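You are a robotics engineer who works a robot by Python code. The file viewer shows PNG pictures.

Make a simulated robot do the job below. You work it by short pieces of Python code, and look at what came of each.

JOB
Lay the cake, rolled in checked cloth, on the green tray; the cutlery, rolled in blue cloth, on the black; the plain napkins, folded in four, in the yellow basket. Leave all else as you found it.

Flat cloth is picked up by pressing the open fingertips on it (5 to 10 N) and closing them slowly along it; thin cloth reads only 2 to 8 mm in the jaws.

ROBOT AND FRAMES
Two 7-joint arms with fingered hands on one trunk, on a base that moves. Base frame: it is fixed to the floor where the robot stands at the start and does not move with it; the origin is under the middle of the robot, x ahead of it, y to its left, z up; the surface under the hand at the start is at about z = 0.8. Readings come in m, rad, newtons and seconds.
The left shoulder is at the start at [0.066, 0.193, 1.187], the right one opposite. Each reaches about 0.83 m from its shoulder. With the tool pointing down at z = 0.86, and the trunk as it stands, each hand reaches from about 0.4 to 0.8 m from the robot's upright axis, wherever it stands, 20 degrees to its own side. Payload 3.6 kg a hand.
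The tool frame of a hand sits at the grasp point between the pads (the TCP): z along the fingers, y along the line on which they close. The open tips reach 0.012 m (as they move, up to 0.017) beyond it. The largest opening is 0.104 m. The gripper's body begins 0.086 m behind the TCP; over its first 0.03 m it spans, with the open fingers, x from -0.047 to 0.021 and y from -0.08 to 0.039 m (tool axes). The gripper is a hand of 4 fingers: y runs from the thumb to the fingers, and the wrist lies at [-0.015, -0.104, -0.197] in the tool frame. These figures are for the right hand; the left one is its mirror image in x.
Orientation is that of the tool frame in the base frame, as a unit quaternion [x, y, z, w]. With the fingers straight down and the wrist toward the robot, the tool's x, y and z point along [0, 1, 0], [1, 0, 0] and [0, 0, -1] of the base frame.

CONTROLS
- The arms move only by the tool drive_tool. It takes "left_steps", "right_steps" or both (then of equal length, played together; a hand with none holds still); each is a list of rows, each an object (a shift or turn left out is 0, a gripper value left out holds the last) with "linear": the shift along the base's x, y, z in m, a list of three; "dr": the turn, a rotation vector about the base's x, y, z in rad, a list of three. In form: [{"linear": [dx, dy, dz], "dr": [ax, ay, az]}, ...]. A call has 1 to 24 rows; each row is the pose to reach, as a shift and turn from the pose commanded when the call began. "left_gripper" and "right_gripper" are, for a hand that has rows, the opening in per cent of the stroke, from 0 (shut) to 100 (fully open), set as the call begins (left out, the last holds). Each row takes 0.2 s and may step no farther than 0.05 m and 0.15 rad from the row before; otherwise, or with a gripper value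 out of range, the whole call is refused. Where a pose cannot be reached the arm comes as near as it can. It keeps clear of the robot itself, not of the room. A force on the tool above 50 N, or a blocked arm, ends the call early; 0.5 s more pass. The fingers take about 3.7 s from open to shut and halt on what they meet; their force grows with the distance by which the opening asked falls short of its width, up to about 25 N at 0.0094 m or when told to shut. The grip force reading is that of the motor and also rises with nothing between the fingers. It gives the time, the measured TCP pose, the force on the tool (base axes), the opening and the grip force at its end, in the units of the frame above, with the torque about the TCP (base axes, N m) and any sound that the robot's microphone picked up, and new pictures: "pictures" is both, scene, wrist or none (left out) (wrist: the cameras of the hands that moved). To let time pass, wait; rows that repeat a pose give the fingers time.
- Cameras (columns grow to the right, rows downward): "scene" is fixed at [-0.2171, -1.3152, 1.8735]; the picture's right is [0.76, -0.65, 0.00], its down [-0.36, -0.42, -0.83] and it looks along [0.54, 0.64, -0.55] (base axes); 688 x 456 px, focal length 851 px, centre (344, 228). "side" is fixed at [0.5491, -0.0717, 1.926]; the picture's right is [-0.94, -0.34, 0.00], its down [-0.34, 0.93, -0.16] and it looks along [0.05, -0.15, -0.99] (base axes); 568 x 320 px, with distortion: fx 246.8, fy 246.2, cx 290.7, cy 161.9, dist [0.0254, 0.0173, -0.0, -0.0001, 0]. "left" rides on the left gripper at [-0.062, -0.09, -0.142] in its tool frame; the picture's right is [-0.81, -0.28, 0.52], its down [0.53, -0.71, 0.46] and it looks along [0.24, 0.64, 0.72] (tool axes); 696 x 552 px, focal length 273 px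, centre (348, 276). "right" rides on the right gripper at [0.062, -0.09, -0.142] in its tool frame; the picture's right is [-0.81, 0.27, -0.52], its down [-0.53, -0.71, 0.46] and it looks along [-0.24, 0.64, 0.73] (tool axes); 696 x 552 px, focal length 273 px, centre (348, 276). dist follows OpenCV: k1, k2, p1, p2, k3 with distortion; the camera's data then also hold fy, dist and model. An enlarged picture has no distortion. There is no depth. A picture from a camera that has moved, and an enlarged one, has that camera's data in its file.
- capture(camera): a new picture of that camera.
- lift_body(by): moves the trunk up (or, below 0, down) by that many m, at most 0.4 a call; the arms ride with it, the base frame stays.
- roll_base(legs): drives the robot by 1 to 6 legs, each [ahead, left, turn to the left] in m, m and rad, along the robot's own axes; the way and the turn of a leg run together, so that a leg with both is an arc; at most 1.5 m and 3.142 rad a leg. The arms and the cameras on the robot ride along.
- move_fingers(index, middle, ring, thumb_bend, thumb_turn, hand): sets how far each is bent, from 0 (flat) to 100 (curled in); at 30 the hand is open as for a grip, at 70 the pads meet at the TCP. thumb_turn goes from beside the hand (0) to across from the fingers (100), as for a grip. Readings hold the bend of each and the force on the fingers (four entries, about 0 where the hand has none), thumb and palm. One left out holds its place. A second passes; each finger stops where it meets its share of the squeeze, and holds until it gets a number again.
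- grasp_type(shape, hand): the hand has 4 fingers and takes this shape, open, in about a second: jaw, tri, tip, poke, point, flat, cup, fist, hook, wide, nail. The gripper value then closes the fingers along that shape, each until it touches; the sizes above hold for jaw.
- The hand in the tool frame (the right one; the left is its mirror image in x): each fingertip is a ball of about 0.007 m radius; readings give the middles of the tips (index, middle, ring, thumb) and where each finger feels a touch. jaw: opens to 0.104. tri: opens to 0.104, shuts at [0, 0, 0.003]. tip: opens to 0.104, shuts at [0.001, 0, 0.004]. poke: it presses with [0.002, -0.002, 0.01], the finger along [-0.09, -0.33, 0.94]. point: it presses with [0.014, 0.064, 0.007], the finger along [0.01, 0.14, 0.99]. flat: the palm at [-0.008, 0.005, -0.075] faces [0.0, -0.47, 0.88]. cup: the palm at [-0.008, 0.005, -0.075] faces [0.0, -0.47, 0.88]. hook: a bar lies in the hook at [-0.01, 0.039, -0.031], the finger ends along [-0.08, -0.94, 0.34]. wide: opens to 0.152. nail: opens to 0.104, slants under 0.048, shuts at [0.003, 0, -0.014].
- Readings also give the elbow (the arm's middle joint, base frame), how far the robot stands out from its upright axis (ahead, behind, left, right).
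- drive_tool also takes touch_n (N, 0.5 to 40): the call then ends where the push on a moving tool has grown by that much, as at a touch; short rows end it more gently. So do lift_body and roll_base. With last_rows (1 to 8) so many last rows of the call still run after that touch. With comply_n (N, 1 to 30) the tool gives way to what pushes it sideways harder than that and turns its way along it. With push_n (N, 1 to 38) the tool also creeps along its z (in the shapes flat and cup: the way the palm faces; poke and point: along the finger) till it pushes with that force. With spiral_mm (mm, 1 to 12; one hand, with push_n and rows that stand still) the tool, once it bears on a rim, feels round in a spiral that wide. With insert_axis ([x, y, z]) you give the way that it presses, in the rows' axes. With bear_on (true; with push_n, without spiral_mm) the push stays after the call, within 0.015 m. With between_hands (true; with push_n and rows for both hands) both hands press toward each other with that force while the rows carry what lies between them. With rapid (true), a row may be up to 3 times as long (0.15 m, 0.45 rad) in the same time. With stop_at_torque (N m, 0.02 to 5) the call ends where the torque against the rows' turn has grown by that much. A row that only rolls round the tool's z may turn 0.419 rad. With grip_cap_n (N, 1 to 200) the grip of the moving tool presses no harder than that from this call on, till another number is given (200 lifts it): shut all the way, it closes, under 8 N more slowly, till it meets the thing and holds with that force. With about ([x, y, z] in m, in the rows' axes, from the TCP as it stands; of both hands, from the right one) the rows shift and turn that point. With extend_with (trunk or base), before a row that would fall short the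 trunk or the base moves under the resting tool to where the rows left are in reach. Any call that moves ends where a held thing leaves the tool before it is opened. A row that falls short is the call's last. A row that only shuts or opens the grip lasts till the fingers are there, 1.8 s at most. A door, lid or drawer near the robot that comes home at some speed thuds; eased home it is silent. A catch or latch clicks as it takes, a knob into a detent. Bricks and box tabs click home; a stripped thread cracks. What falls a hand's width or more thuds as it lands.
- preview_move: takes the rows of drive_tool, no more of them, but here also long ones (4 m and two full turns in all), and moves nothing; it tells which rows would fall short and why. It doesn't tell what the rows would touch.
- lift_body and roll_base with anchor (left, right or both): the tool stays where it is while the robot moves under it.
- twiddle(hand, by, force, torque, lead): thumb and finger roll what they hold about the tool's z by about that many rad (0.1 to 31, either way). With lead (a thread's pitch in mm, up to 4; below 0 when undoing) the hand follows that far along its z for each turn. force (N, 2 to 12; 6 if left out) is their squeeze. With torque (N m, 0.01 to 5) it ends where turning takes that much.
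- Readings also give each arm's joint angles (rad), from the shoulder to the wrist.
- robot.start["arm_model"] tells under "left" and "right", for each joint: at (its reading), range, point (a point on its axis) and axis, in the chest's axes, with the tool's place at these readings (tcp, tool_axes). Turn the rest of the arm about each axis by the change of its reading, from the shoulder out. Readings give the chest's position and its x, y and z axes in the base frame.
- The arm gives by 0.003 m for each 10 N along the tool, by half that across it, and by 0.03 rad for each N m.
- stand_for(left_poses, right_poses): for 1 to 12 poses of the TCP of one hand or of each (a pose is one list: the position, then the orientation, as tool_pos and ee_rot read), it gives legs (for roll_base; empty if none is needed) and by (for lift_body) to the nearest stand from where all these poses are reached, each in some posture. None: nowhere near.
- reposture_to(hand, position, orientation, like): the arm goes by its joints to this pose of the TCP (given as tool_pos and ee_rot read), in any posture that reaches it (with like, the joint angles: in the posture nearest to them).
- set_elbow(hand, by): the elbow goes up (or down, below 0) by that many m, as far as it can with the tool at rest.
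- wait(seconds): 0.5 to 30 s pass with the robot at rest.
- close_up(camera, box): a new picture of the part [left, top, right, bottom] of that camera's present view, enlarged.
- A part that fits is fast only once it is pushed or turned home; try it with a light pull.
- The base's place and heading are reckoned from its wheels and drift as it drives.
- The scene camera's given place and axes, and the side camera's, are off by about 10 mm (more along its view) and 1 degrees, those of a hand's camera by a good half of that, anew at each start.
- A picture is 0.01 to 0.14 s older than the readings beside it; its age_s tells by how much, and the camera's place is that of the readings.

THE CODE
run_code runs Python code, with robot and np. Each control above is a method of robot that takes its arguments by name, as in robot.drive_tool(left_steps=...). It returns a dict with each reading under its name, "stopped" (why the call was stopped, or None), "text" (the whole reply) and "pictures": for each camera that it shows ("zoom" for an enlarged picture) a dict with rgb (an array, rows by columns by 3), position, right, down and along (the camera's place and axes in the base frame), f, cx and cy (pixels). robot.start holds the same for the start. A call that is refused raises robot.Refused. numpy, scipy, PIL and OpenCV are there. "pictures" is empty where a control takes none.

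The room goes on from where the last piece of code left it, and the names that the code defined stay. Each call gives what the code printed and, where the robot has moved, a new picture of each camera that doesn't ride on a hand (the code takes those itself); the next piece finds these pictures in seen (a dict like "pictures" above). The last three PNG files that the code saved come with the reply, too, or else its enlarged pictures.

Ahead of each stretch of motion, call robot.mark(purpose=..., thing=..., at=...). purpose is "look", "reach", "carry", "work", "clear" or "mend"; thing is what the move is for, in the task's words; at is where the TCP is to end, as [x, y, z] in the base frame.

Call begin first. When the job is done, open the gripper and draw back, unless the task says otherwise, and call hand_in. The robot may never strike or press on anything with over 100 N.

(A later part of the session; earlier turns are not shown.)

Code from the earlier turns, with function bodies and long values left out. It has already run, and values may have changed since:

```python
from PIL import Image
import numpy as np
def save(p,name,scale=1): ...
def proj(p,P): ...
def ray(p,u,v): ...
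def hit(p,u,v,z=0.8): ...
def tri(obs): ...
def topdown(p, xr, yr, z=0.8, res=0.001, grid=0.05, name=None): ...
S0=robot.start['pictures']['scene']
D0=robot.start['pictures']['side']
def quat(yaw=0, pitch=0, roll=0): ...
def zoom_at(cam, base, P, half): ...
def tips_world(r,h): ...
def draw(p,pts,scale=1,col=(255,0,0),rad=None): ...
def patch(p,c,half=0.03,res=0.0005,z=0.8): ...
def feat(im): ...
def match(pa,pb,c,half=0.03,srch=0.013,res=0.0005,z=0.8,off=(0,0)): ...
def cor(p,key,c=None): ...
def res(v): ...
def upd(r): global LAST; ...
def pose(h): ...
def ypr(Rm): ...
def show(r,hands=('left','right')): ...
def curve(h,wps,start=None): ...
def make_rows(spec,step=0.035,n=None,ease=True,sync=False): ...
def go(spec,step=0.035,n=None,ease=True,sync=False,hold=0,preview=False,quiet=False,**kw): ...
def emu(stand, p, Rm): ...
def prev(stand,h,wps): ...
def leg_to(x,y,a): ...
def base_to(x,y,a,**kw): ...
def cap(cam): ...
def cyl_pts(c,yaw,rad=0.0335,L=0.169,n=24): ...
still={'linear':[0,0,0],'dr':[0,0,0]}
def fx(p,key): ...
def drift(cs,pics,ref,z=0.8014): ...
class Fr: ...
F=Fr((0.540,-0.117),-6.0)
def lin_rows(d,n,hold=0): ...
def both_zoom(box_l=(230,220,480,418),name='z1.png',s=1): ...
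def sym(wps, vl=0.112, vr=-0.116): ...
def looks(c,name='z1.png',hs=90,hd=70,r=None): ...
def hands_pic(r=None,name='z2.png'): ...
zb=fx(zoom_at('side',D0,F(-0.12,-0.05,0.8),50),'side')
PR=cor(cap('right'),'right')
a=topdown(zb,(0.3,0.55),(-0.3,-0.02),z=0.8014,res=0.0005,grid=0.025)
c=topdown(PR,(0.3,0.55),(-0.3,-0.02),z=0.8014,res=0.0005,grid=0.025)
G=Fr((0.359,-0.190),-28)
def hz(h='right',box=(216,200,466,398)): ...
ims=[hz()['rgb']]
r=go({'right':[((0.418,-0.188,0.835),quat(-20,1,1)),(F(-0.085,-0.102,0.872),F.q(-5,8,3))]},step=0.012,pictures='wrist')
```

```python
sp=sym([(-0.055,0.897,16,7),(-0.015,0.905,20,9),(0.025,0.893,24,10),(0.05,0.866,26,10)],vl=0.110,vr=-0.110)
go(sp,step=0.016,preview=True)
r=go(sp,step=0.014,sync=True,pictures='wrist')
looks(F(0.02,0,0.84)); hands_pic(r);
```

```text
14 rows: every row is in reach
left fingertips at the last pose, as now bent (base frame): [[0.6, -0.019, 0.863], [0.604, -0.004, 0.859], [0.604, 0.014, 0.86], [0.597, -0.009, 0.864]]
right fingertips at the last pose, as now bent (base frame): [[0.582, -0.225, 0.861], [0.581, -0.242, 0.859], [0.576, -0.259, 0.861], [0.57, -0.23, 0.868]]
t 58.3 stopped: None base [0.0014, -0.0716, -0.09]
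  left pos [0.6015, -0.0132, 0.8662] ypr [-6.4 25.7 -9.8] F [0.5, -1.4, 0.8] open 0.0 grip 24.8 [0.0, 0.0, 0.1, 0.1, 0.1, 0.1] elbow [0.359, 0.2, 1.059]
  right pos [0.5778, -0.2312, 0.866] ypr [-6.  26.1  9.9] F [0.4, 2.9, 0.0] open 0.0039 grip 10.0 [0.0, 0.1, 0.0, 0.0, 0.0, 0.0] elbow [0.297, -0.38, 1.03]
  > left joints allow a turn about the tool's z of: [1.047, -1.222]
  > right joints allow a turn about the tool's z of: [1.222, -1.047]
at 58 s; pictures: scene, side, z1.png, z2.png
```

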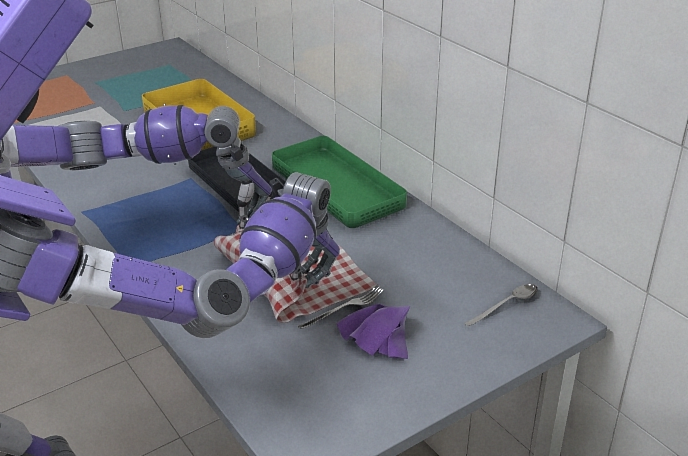

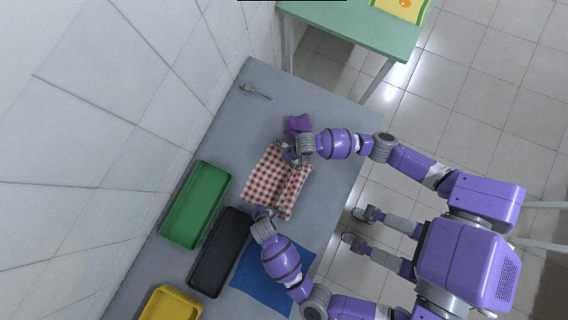

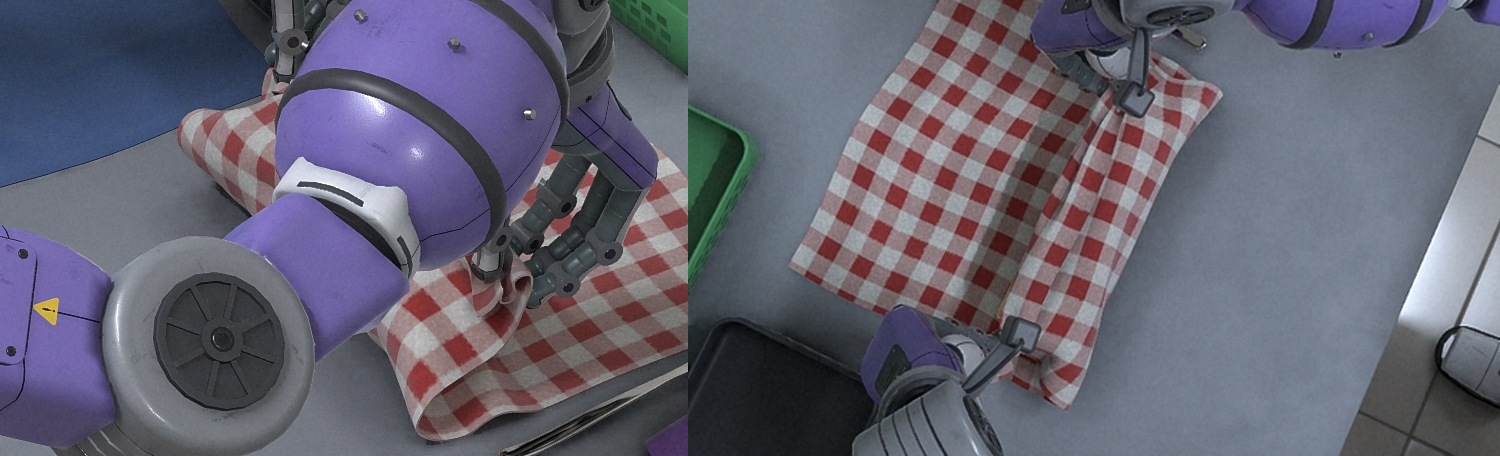

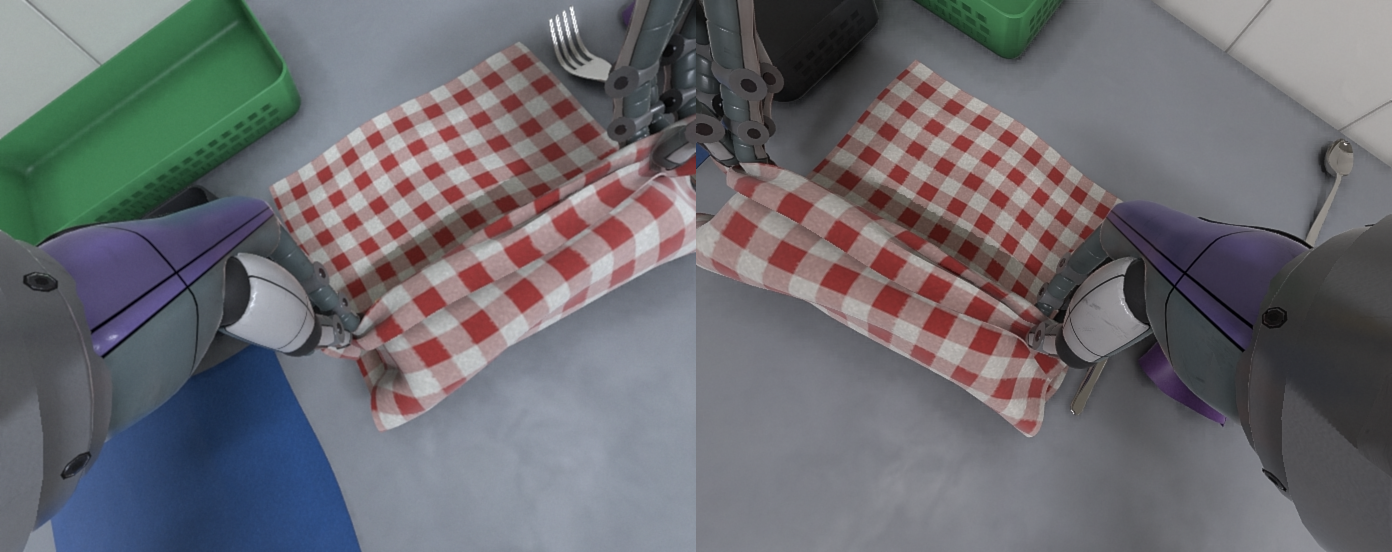

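```python
zb=fx(zoom_at('side',D0,F(0.06,0,0.82),70),'side')
a=topdown(zb,(0.45,0.82),(-0.35,0.08),z=0.84,res=0.0006,grid=0.025)
Image.fromarray(a).save('z1.png')
za=fx(zoom_at('scene',S0,F(0.03,-0.12,0.83),58),'scene'); save(za,'z2.png',1.3)
both_zoom((200,150,600,467),name='z3.png');
```

```text
at 58 s; pictures: z1.png, z2.png, z3.png
```

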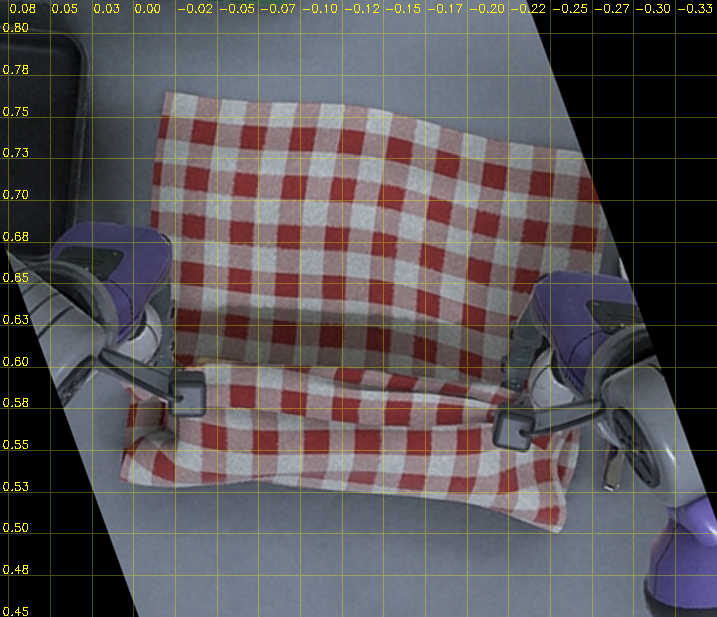

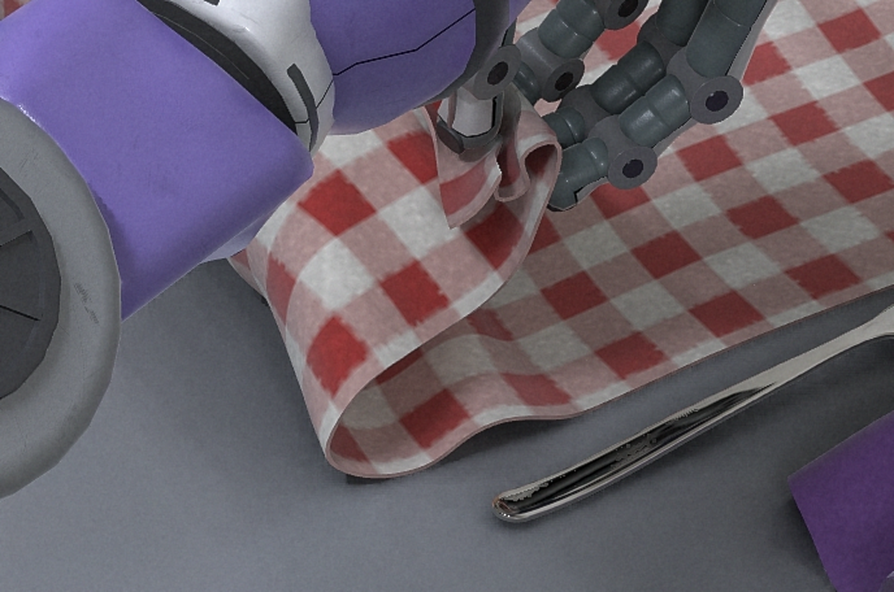

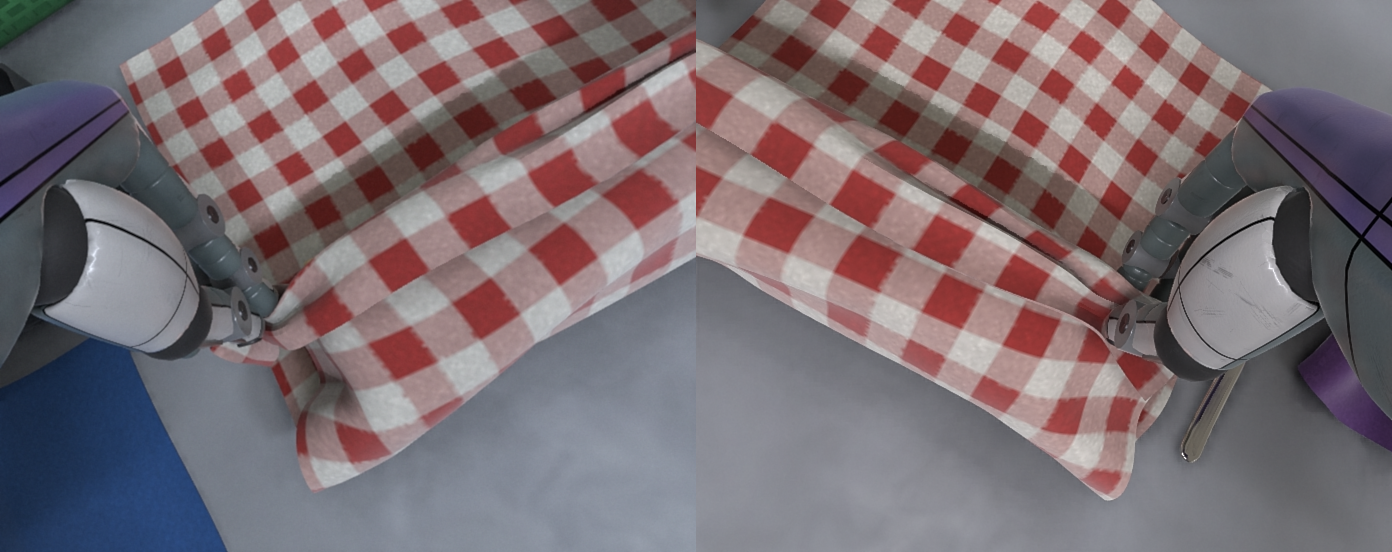

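```python
sp=sym([(0.076,0.854,26,10),(0.094,0.837,25,9),(0.097,0.820,23,8)],vl=0.108,vr=-0.109)
r=go(sp,step=0.008,sync=True,pictures='wrist')
hands_pic(r)
zb=fx(zoom_at('side',D0,F(0.08,0,0.82),70),'side')
Image.fromarray(topdown(zb,(0.48,0.82),(-0.35,0.08),z=0.835,res=0.0006,grid=0.025)).save('z1.png')
za=fx(zoom_at('scene',S0,F(0.07,-0.08,0.83),70),'scene'); save(za,'z3.png',1.3)
```

```text
t 60.9 stopped: None base [0.0014, -0.0716, -0.09]
  left pos [0.6475, -0.0196, 0.8193] ypr [-6.  23.4 -8.1] F [0.4, -0.9, -0.4] open 0.0 grip 24.9 [0.1, 0.0, 0.0, 0.0, 0.0, 0.0] elbow [0.372, 0.145, 1.064]
  right pos [0.6257, -0.236, 0.8203] ypr [-6.  23.1  7.8] F [0.8, 2.1, 0.3] open 0.0039 grip 9.5 [0.1, 0.1, 0.1, 0.1, 0.0, 0.0] elbow [0.319, -0.34, 1.044]
  > left joints allow a turn about the tool's z of: [0.524, -0.698]
  > right joints allow a turn about the tool's z of: [0.698, -0.524]
at 61 s; pictures: scene, side, z2.png, z1.png, z3.png
```

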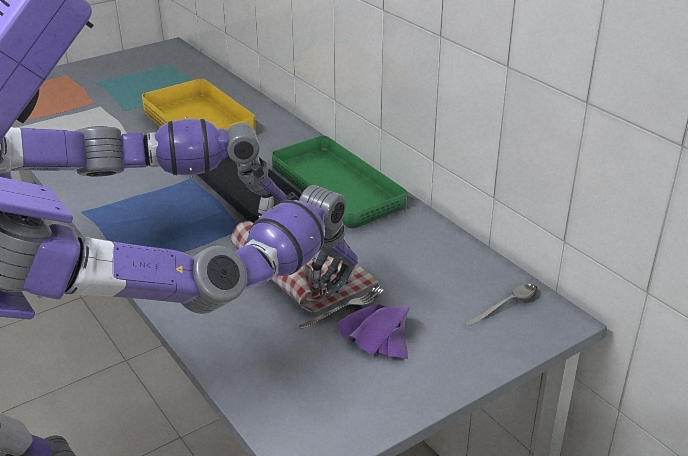

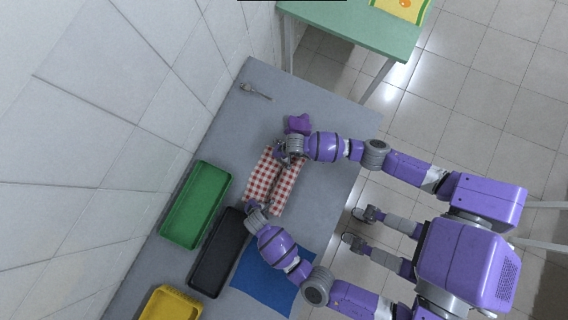

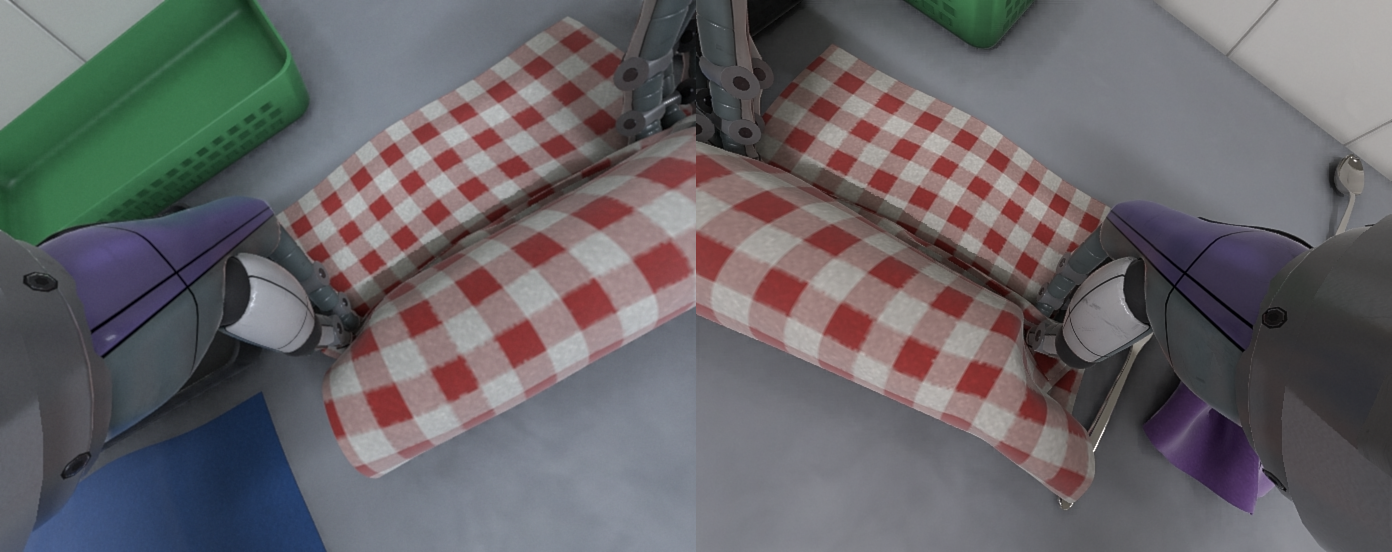

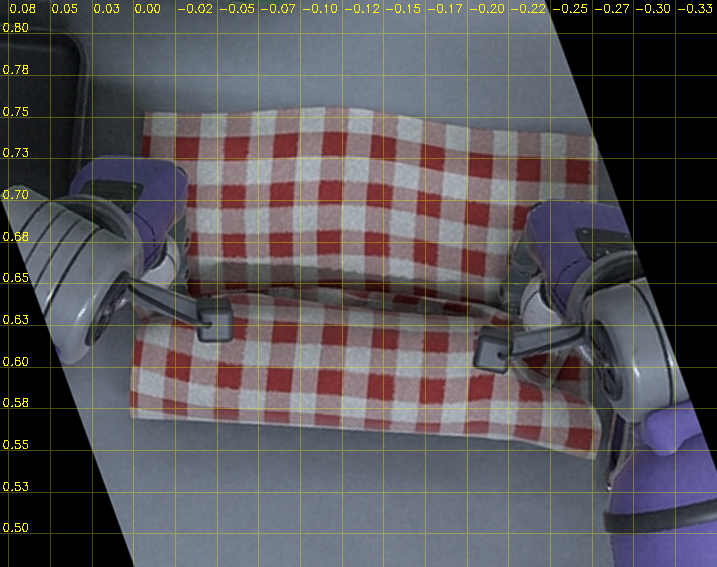

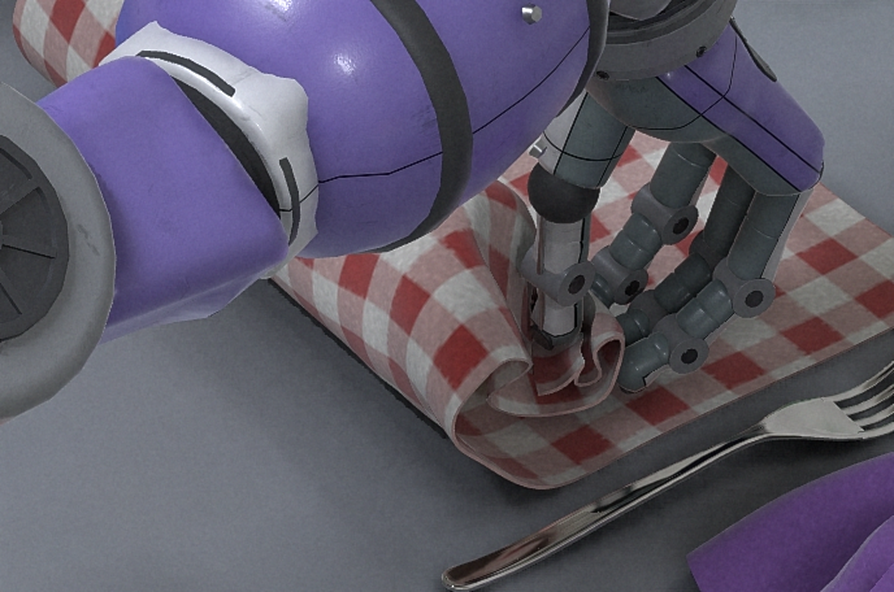

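```python
robot.mark(purpose='clear',thing='the edge of the checked cloth',at=list(map(float,F(0.10,-0.12,0.89))))
r=upd(robot.drive_tool(left_steps=[still],right_steps=[still],left_gripper=22,right_gripper=22))
sp={'left':[(F(0.103,0.112,0.845),F.q(0,20,-8)),(F(0.085,0.14,0.90),F.q(0,10,-4))],'right':[(F(0.103,-0.113,0.845),F.q(0,20,8)),(F(0.085,-0.115,0.90),F.q(0,8,4))]}
r=go(sp,step=0.018,sync=True,pictures='wrist')
hands_pic(r)
zb=fx(zoom_at('side',D0,F(0.08,0,0.82),70),'side')
Image.fromarray(topdown(zb,(0.48,0.82),(-0.35,0.08),z=0.835,res=0.0006,grid=0.025)).save('z1.png')
za=fx(zoom_at('scene',S0,F(0.07,-0.08,0.83),70),'scene'); save(za,'z3.png',1.3)
```

```text
t 64.2 stopped: None base [0.0014, -0.0716, -0.09]
  left pos [0.6394, 0.0139, 0.9001] ypr [-6.  10.  -3.9] F [0.0, -0.3, -0.2] open 0.0222 grip 0.1 [0.0, 0.1, 0.0, 0.1, 0.1, 0.1] elbow [0.352, 0.232, 1.07]
  right pos [0.6121, -0.2404, 0.8991] ypr [-6.   8.1  4.1] F [-0.1, 0.8, -0.3] open 0.0237 grip 0.0 [0.0, 0.1, 0.0, 0.0, 0.0, 0.0] elbow [0.289, -0.397, 1.031]
  > left joints allow a turn about the tool's z of: [1.222, -1.396]
  > right joints allow a turn about the tool's z of: [1.571, -1.396]
at 64 s; pictures: scene, side, z2.png, z1.png, z3.png
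```

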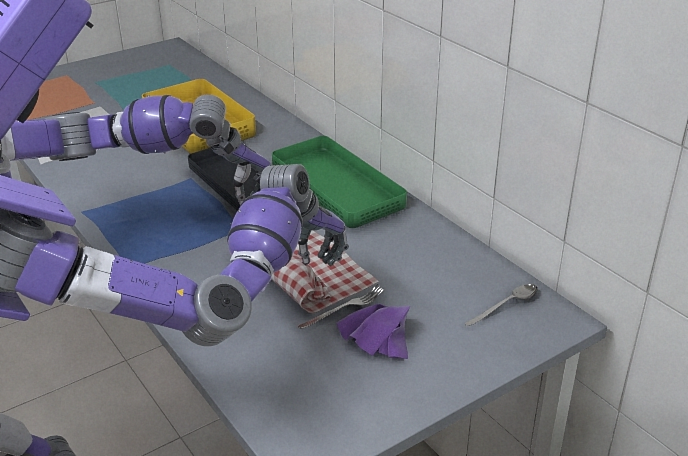

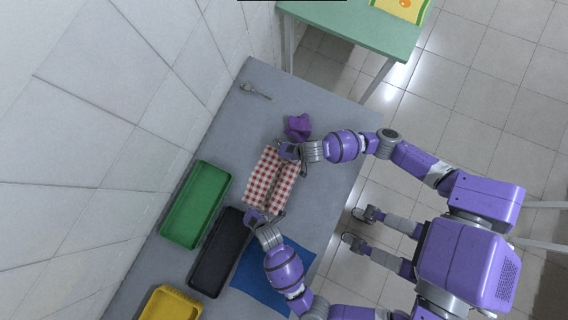

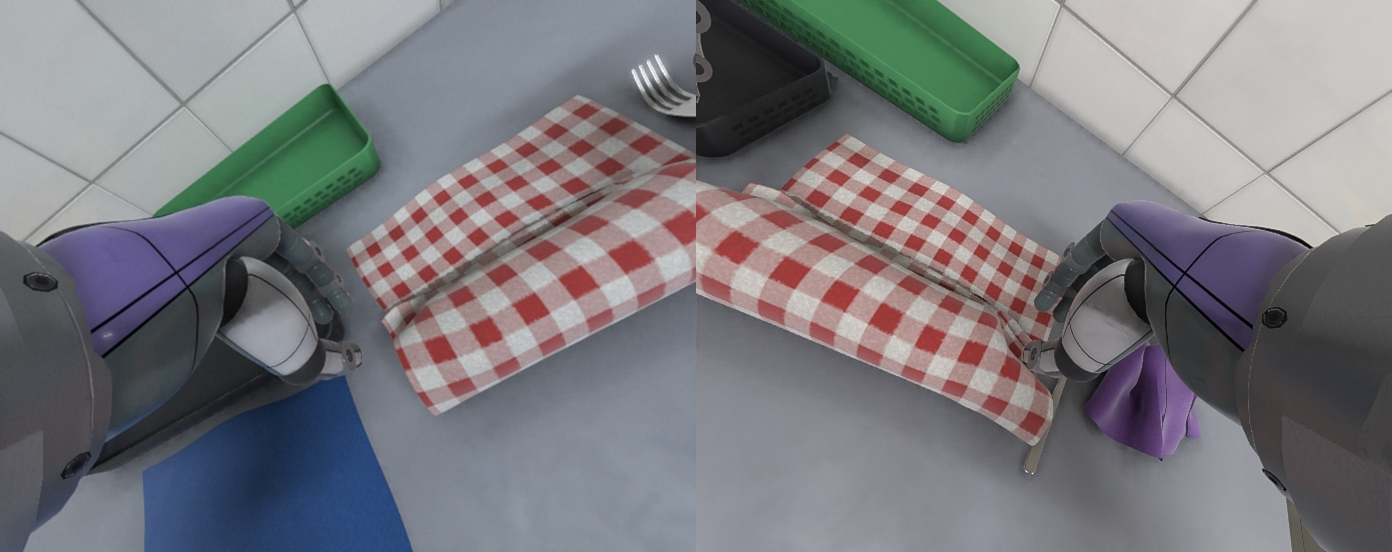

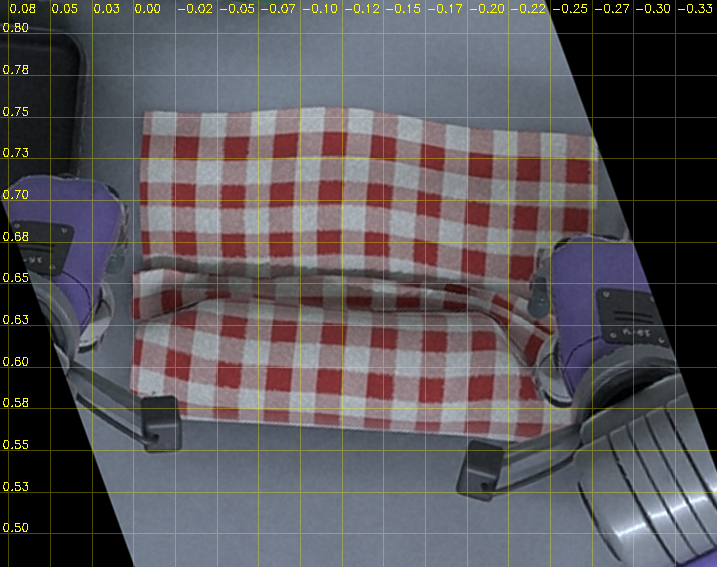

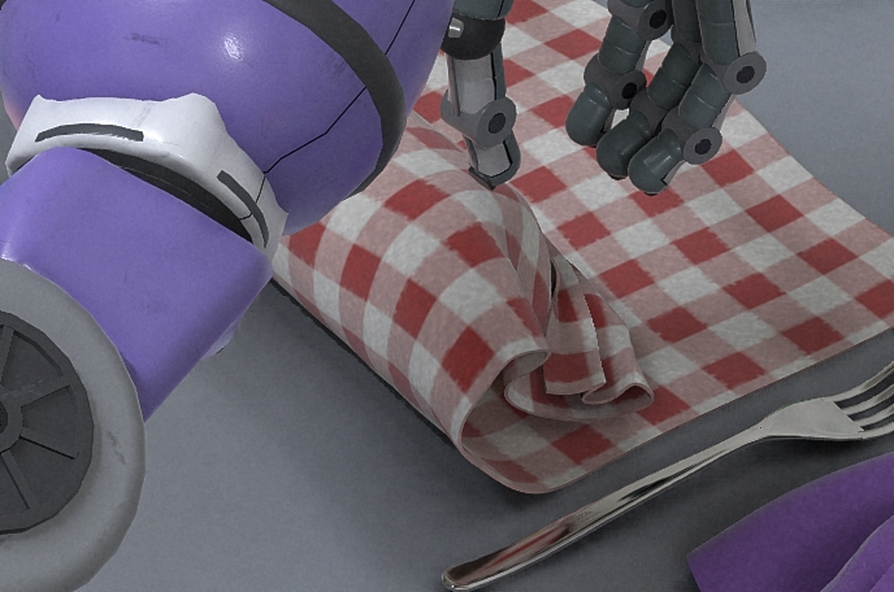

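```python
robot.mark(purpose='reach',thing='the cake in its cloth',at=[0.55,-0.125,0.84])
r=upd(robot.grasp_type(shape='flat',hand='right')); show(r,['right']); print(r['right_fingertips'],r['right_bend'])
p0,R0=pose('right')
za,zb=looks(p0+[0,0,0.05],hs=90,hd=60)
PL,PR=hands_pic()
```

```text
t 65.1 stopped: None base [0.0014, -0.0716, -0.09]
  right pos [0.612, -0.2401, 0.8996] ypr [-6.   8.1  4.1] F [-0.1, 0.7, -0.2] open 0.096 grip 0.0 [0.1, 0.1, 0.0, 0.0, 0.1, 0.1] elbow [0.289, -0.397, 1.032]
[[0.0112, 0.0919, -0.0191], [-0.0106, 0.1038, -0.018], [-0.0322, 0.0913, -0.0155], [0.0437, 0.0545, -0.0465]] [4.0, 2.0, 6.0, 34.0, 18.0]
at 65 s; pictures: scene, side, z1.png, z2.png
```

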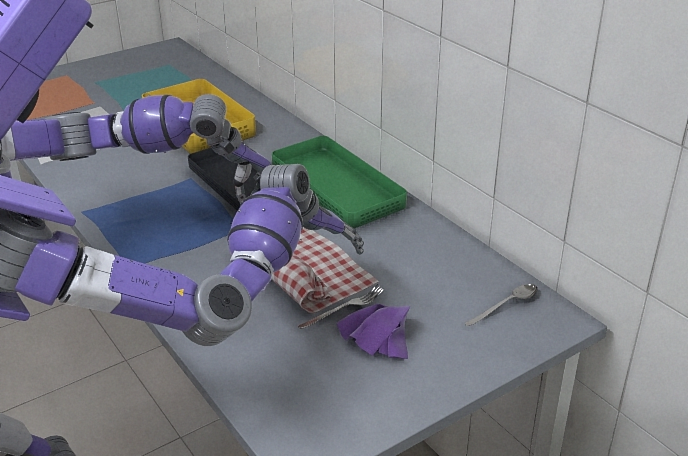

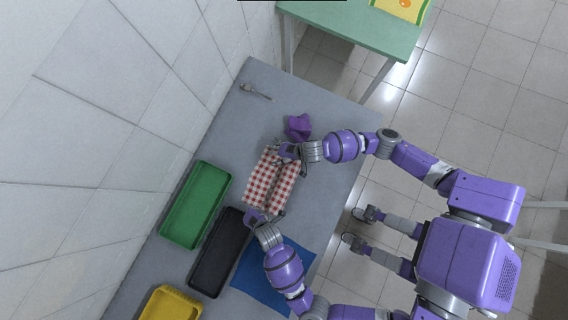

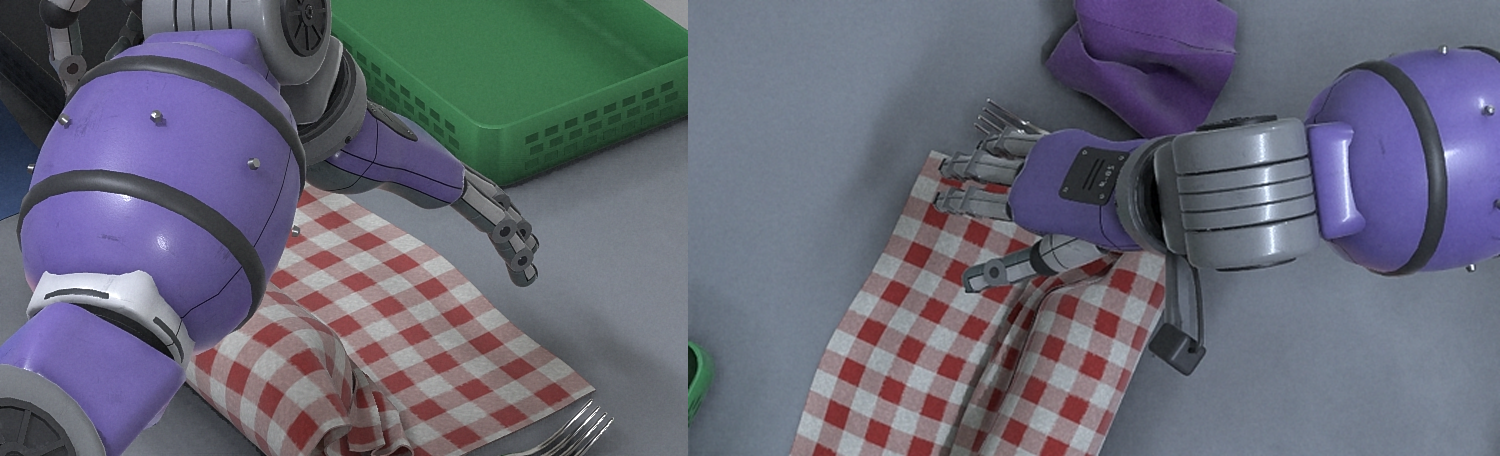

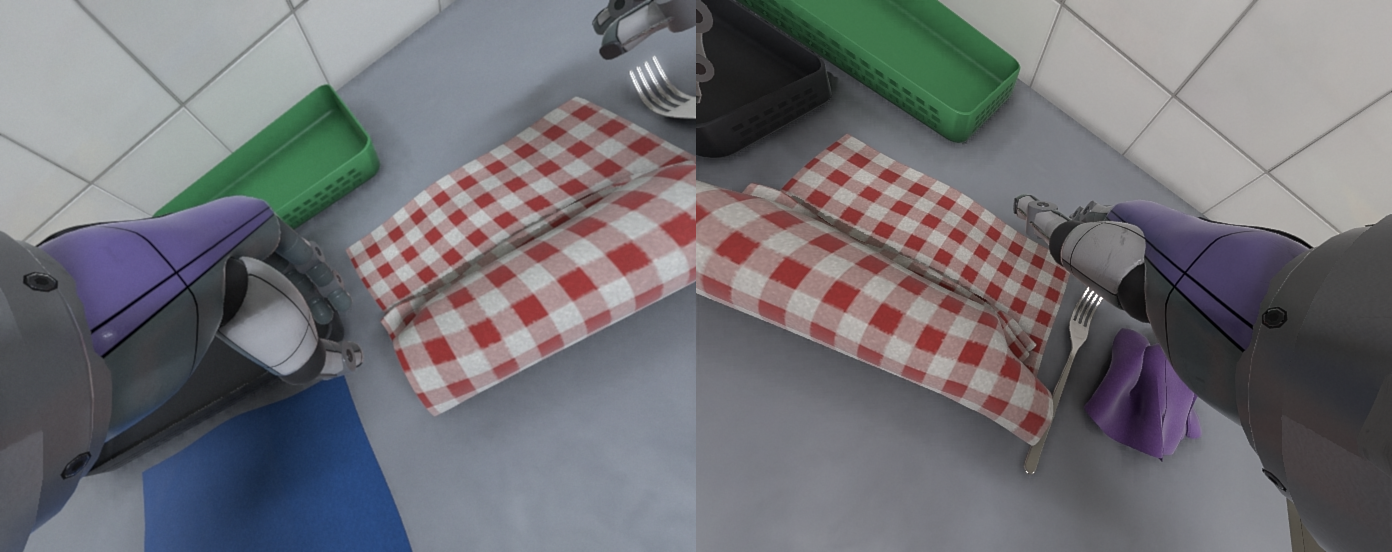

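```python
def flat_tcp(h,Pc,Rm,s,n,x=-0.005):
    x=x if h=='right' else -x
    return np.array(Pc,float)-Rm.apply([x,0.005+0.88*s-0.47*n,-0.075+0.47*s+0.88*n])
H=Fr((0.598,-0.127),-4.5)
Qf=H.q(0,-33,0)
t0=flat_tcp('right',H(0,0,0.886),Qf,0.083,0.011); print(t0)
sp={'right':[(t0+[0.02,-0.04,0.045],H.q(0,-18,2)),(t0+[0.002,-0.003,0.012],H.q(0,-31,0)),(t0,Qf)],'left':[((0.62,0.10,0.93),quat(-6,4,-2)),((0.61,0.13,0.94),quat(-6,0,0))]}
go(sp,step=0.022,preview=True)
prev(None,'right',[(t0+[0.02,-0.04,0.045],H.q(0,-18,2)),(t0,Qf),(t0+H.R.apply([0.09,0,-0.012]),Qf),(t0+H.R.apply([0.18,0,-0.012]),Qf)]);
```

```text
[ 0.55175205 -0.11834475  0.82424673]
13 rows: every row is in reach
left fingertips at the last pose, as now bent (base frame): [[0.627, 0.122, 0.936], [0.629, 0.139, 0.936], [0.631, 0.156, 0.94], [0.59, 0.132, 0.937]]
right fingertips at the last pose, as now bent (base frame): [[0.619, -0.113, 0.891], [0.628, -0.135, 0.896], [0.616, -0.155, 0.888], [0.576, -0.076, 0.892]]
right None -> every row is in reach
right fingertips at the last pose, as now bent (base frame): [[0.798, -0.127, 0.879], [0.808, -0.15, 0.884], [0.796, -0.17, 0.876], [0.755, -0.09, 0.88]]
at 65 s; pictures: scene, side
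```

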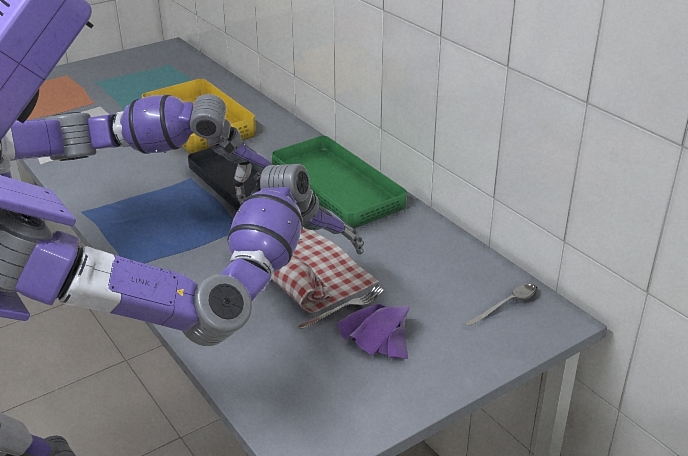

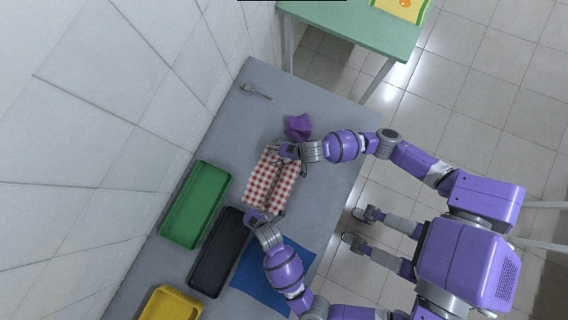

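```python
r=go(sp,step=0.022)
r=upd(robot.drive_tool(right_steps=lin_rows([0,0,-0.024],8),touch_n=2)); show(r,['right']); print(r.get('right_touch'))
looks(H(0,0,0.87),hs=90,hd=60); hands_pic();
```

```text
t 68.1 stopped: None base [0.0014, -0.0716, -0.09]
  right pos [0.5513, -0.1183, 0.8239] ypr [ -4.5 -33.1   0.2] F [0.9, -1.5, 0.7] open 0.0 grip 0.1 [0.0, 0.1, 0.0, 0.0, 0.0, 0.1] elbow [0.197, -0.36, 0.927]
  left pos [0.6095, 0.1298, 0.9396] ypr [-6.1 -0.  -0.2] F [0.1, -0.2, -0.3] open 0.0222 grip 0.2 [0.1, 0.0, 0.1, 0.0, 0.0, 0.1] elbow [0.286, 0.336, 1.087]
  > left joints allow a turn about the tool's z of: [1.92, -2.443]
  > right joints allow a turn about the tool's z of: [1.745, -1.745]
t 70.2 stopped: None base [0.0014, -0.0716, -0.09]
  right pos [0.552, -0.1184, 0.8007] ypr [ -4.6 -33.    0.2] F [0.5, -1.6, 1.8] open 0.0 grip 0.0 [0.0, 0.1, 0.1, 0.0, 0.1, 0.0] elbow [0.194, -0.358, 0.923]
  > right joints allow a turn about the tool's z of: [1.745, -1.92]
None
at 70 s; pictures: scene, side, z1.png, z2.png
```

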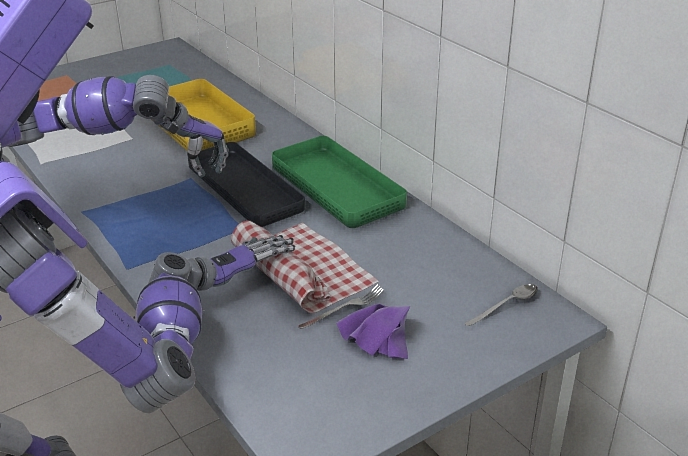

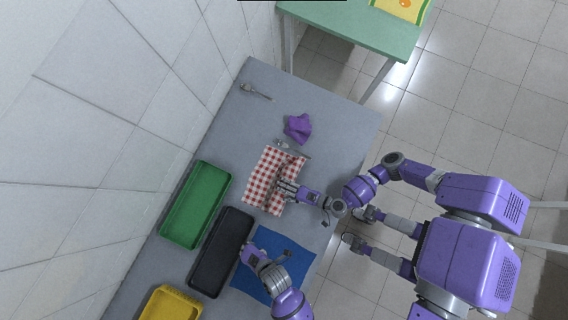

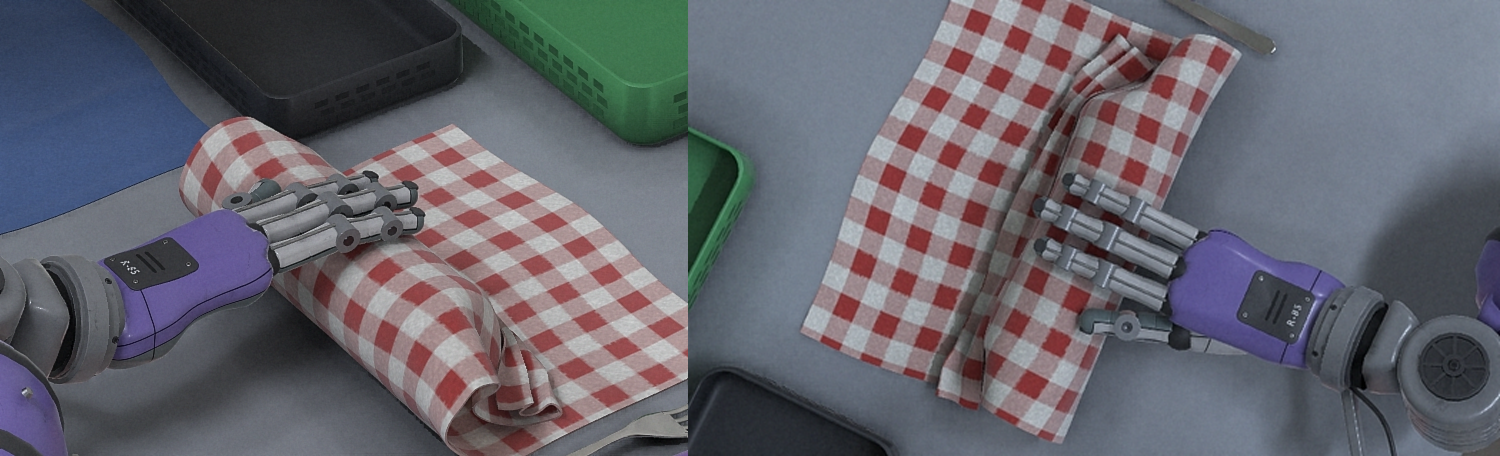

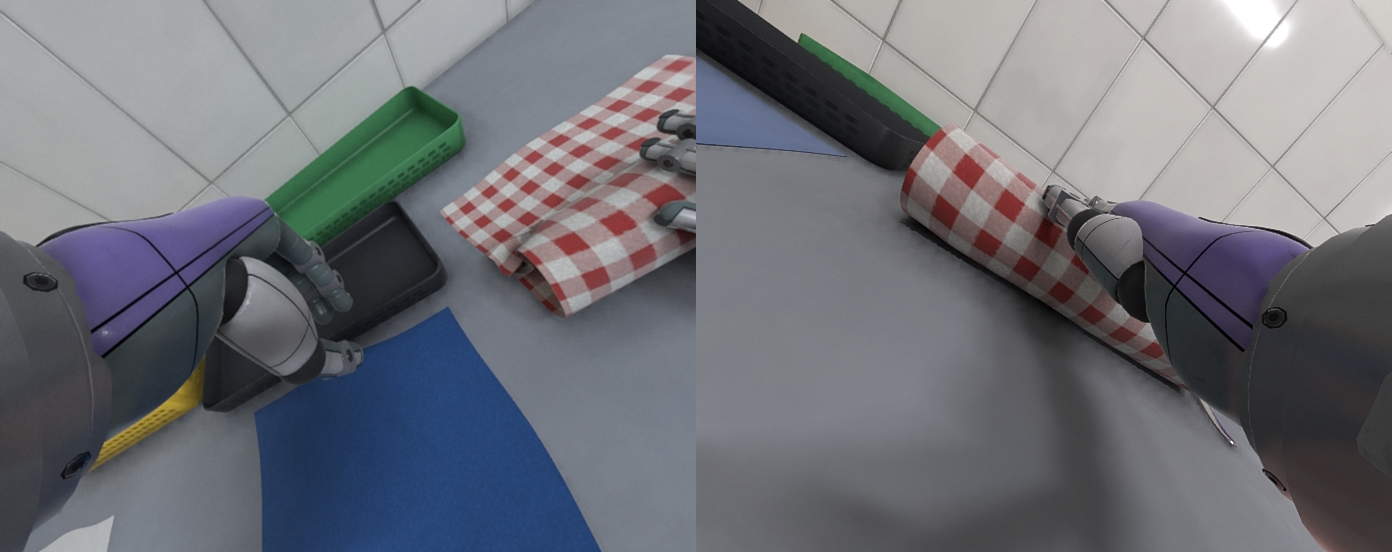

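```python
robot.mark(purpose='work',thing='roll the cake in the checked cloth',at=[0.72,-0.132,0.80])
r=upd(robot.drive_tool(right_steps=lin_rows(H.R.apply([0.08,0,0]),14),push_n=3.5)); show(r,['right']); print(r.get('right_touch'),r['right_fingertips'])
looks(H(0.04,0,0.86),hs=90,hd=60); hands_pic();
```

```text
t 73.5 stopped: None base [0.0014, -0.0716, -0.09]
  right pos [0.6306, -0.124, 0.8101] ypr [ -4.4 -33.2   0.5] F [-0.4, -0.4, 2.8] open 0.0 grip 0.1 [0.0, 0.0, 0.1, 0.0, 0.1, 0.1] elbow [0.235, -0.333, 0.942]
  > right joints allow a turn about the tool's z of: [2.094, -3.142]
None [[0.011, 0.0958, -0.0248], [-0.0112, 0.1056, -0.0185], [-0.0322, 0.0975, -0.0245], [0.0414, 0.0564, -0.0458]]
at 74 s; pictures: scene, side, z1.png, z2.png
```

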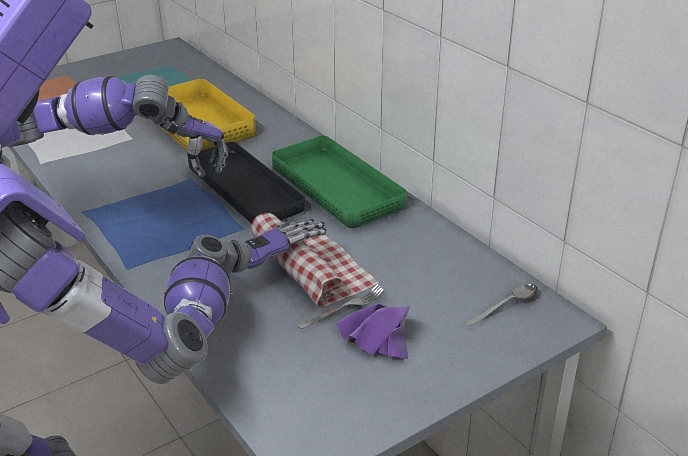

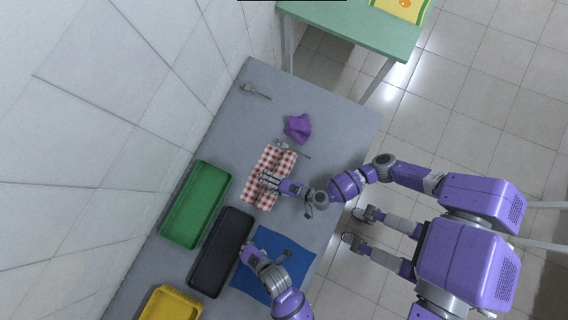

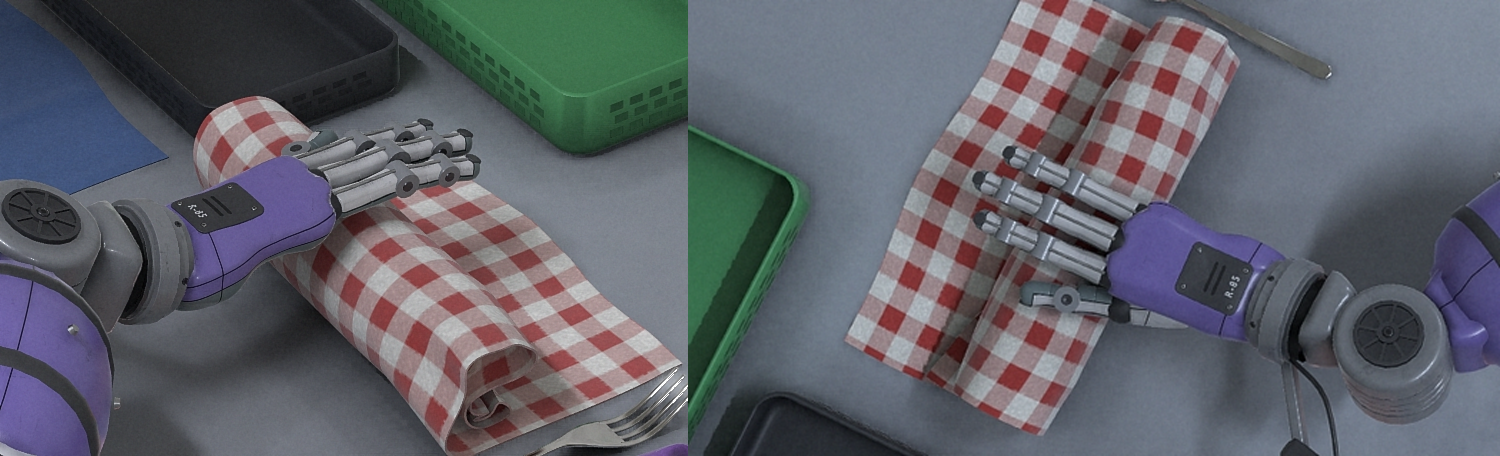

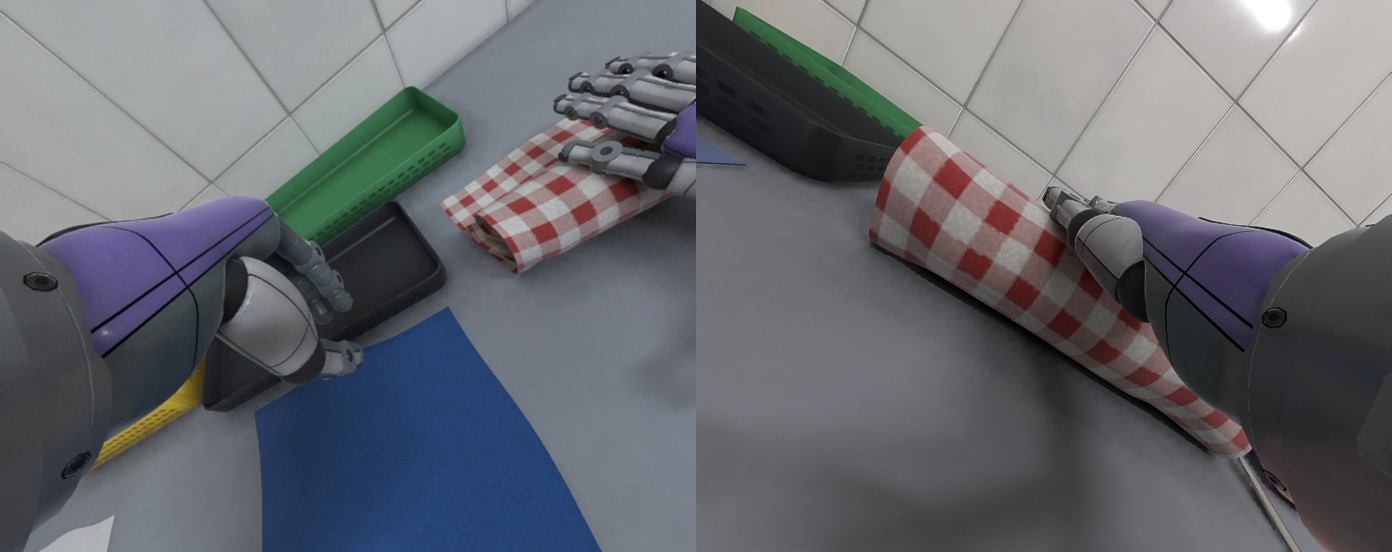

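```python
r=upd(robot.drive_tool(right_steps=lin_rows(H.R.apply([0.085,0,0]),14),push_n=3.5)); show(r,['right']); print(r.get('right_touch'),r['right_fingertips'])
za,zb=looks(H(0.09,0,0.85),hs=90,hd=60); hands_pic();
Image.fromarray(topdown(zb,(0.55,0.87),(-0.35,0.08),z=0.835,res=0.0006,grid=0.025)).save('z3.png')
```

```text
t 77.0 stopped: None base [0.0014, -0.0716, -0.09]
  right pos [0.7153, -0.1315, 0.8144] ypr [ -4.5 -32.9   0.5] F [0.8, -1.8, 2.7] open 0.0 grip 0.0 [0.0, 0.1, 0.1, 0.1, 0.1, 0.0] elbow [0.283, -0.289, 0.977]
  > right joints allow a turn about the tool's z of: [0.873, -1.571]
None [[0.011, 0.0958, -0.0248], [-0.0112, 0.1056, -0.0185], [-0.0322, 0.0975, -0.0245], [0.0409, 0.057, -0.0467]]
at 77 s; pictures: scene, side, z1.png, z2.png, z3.png
```

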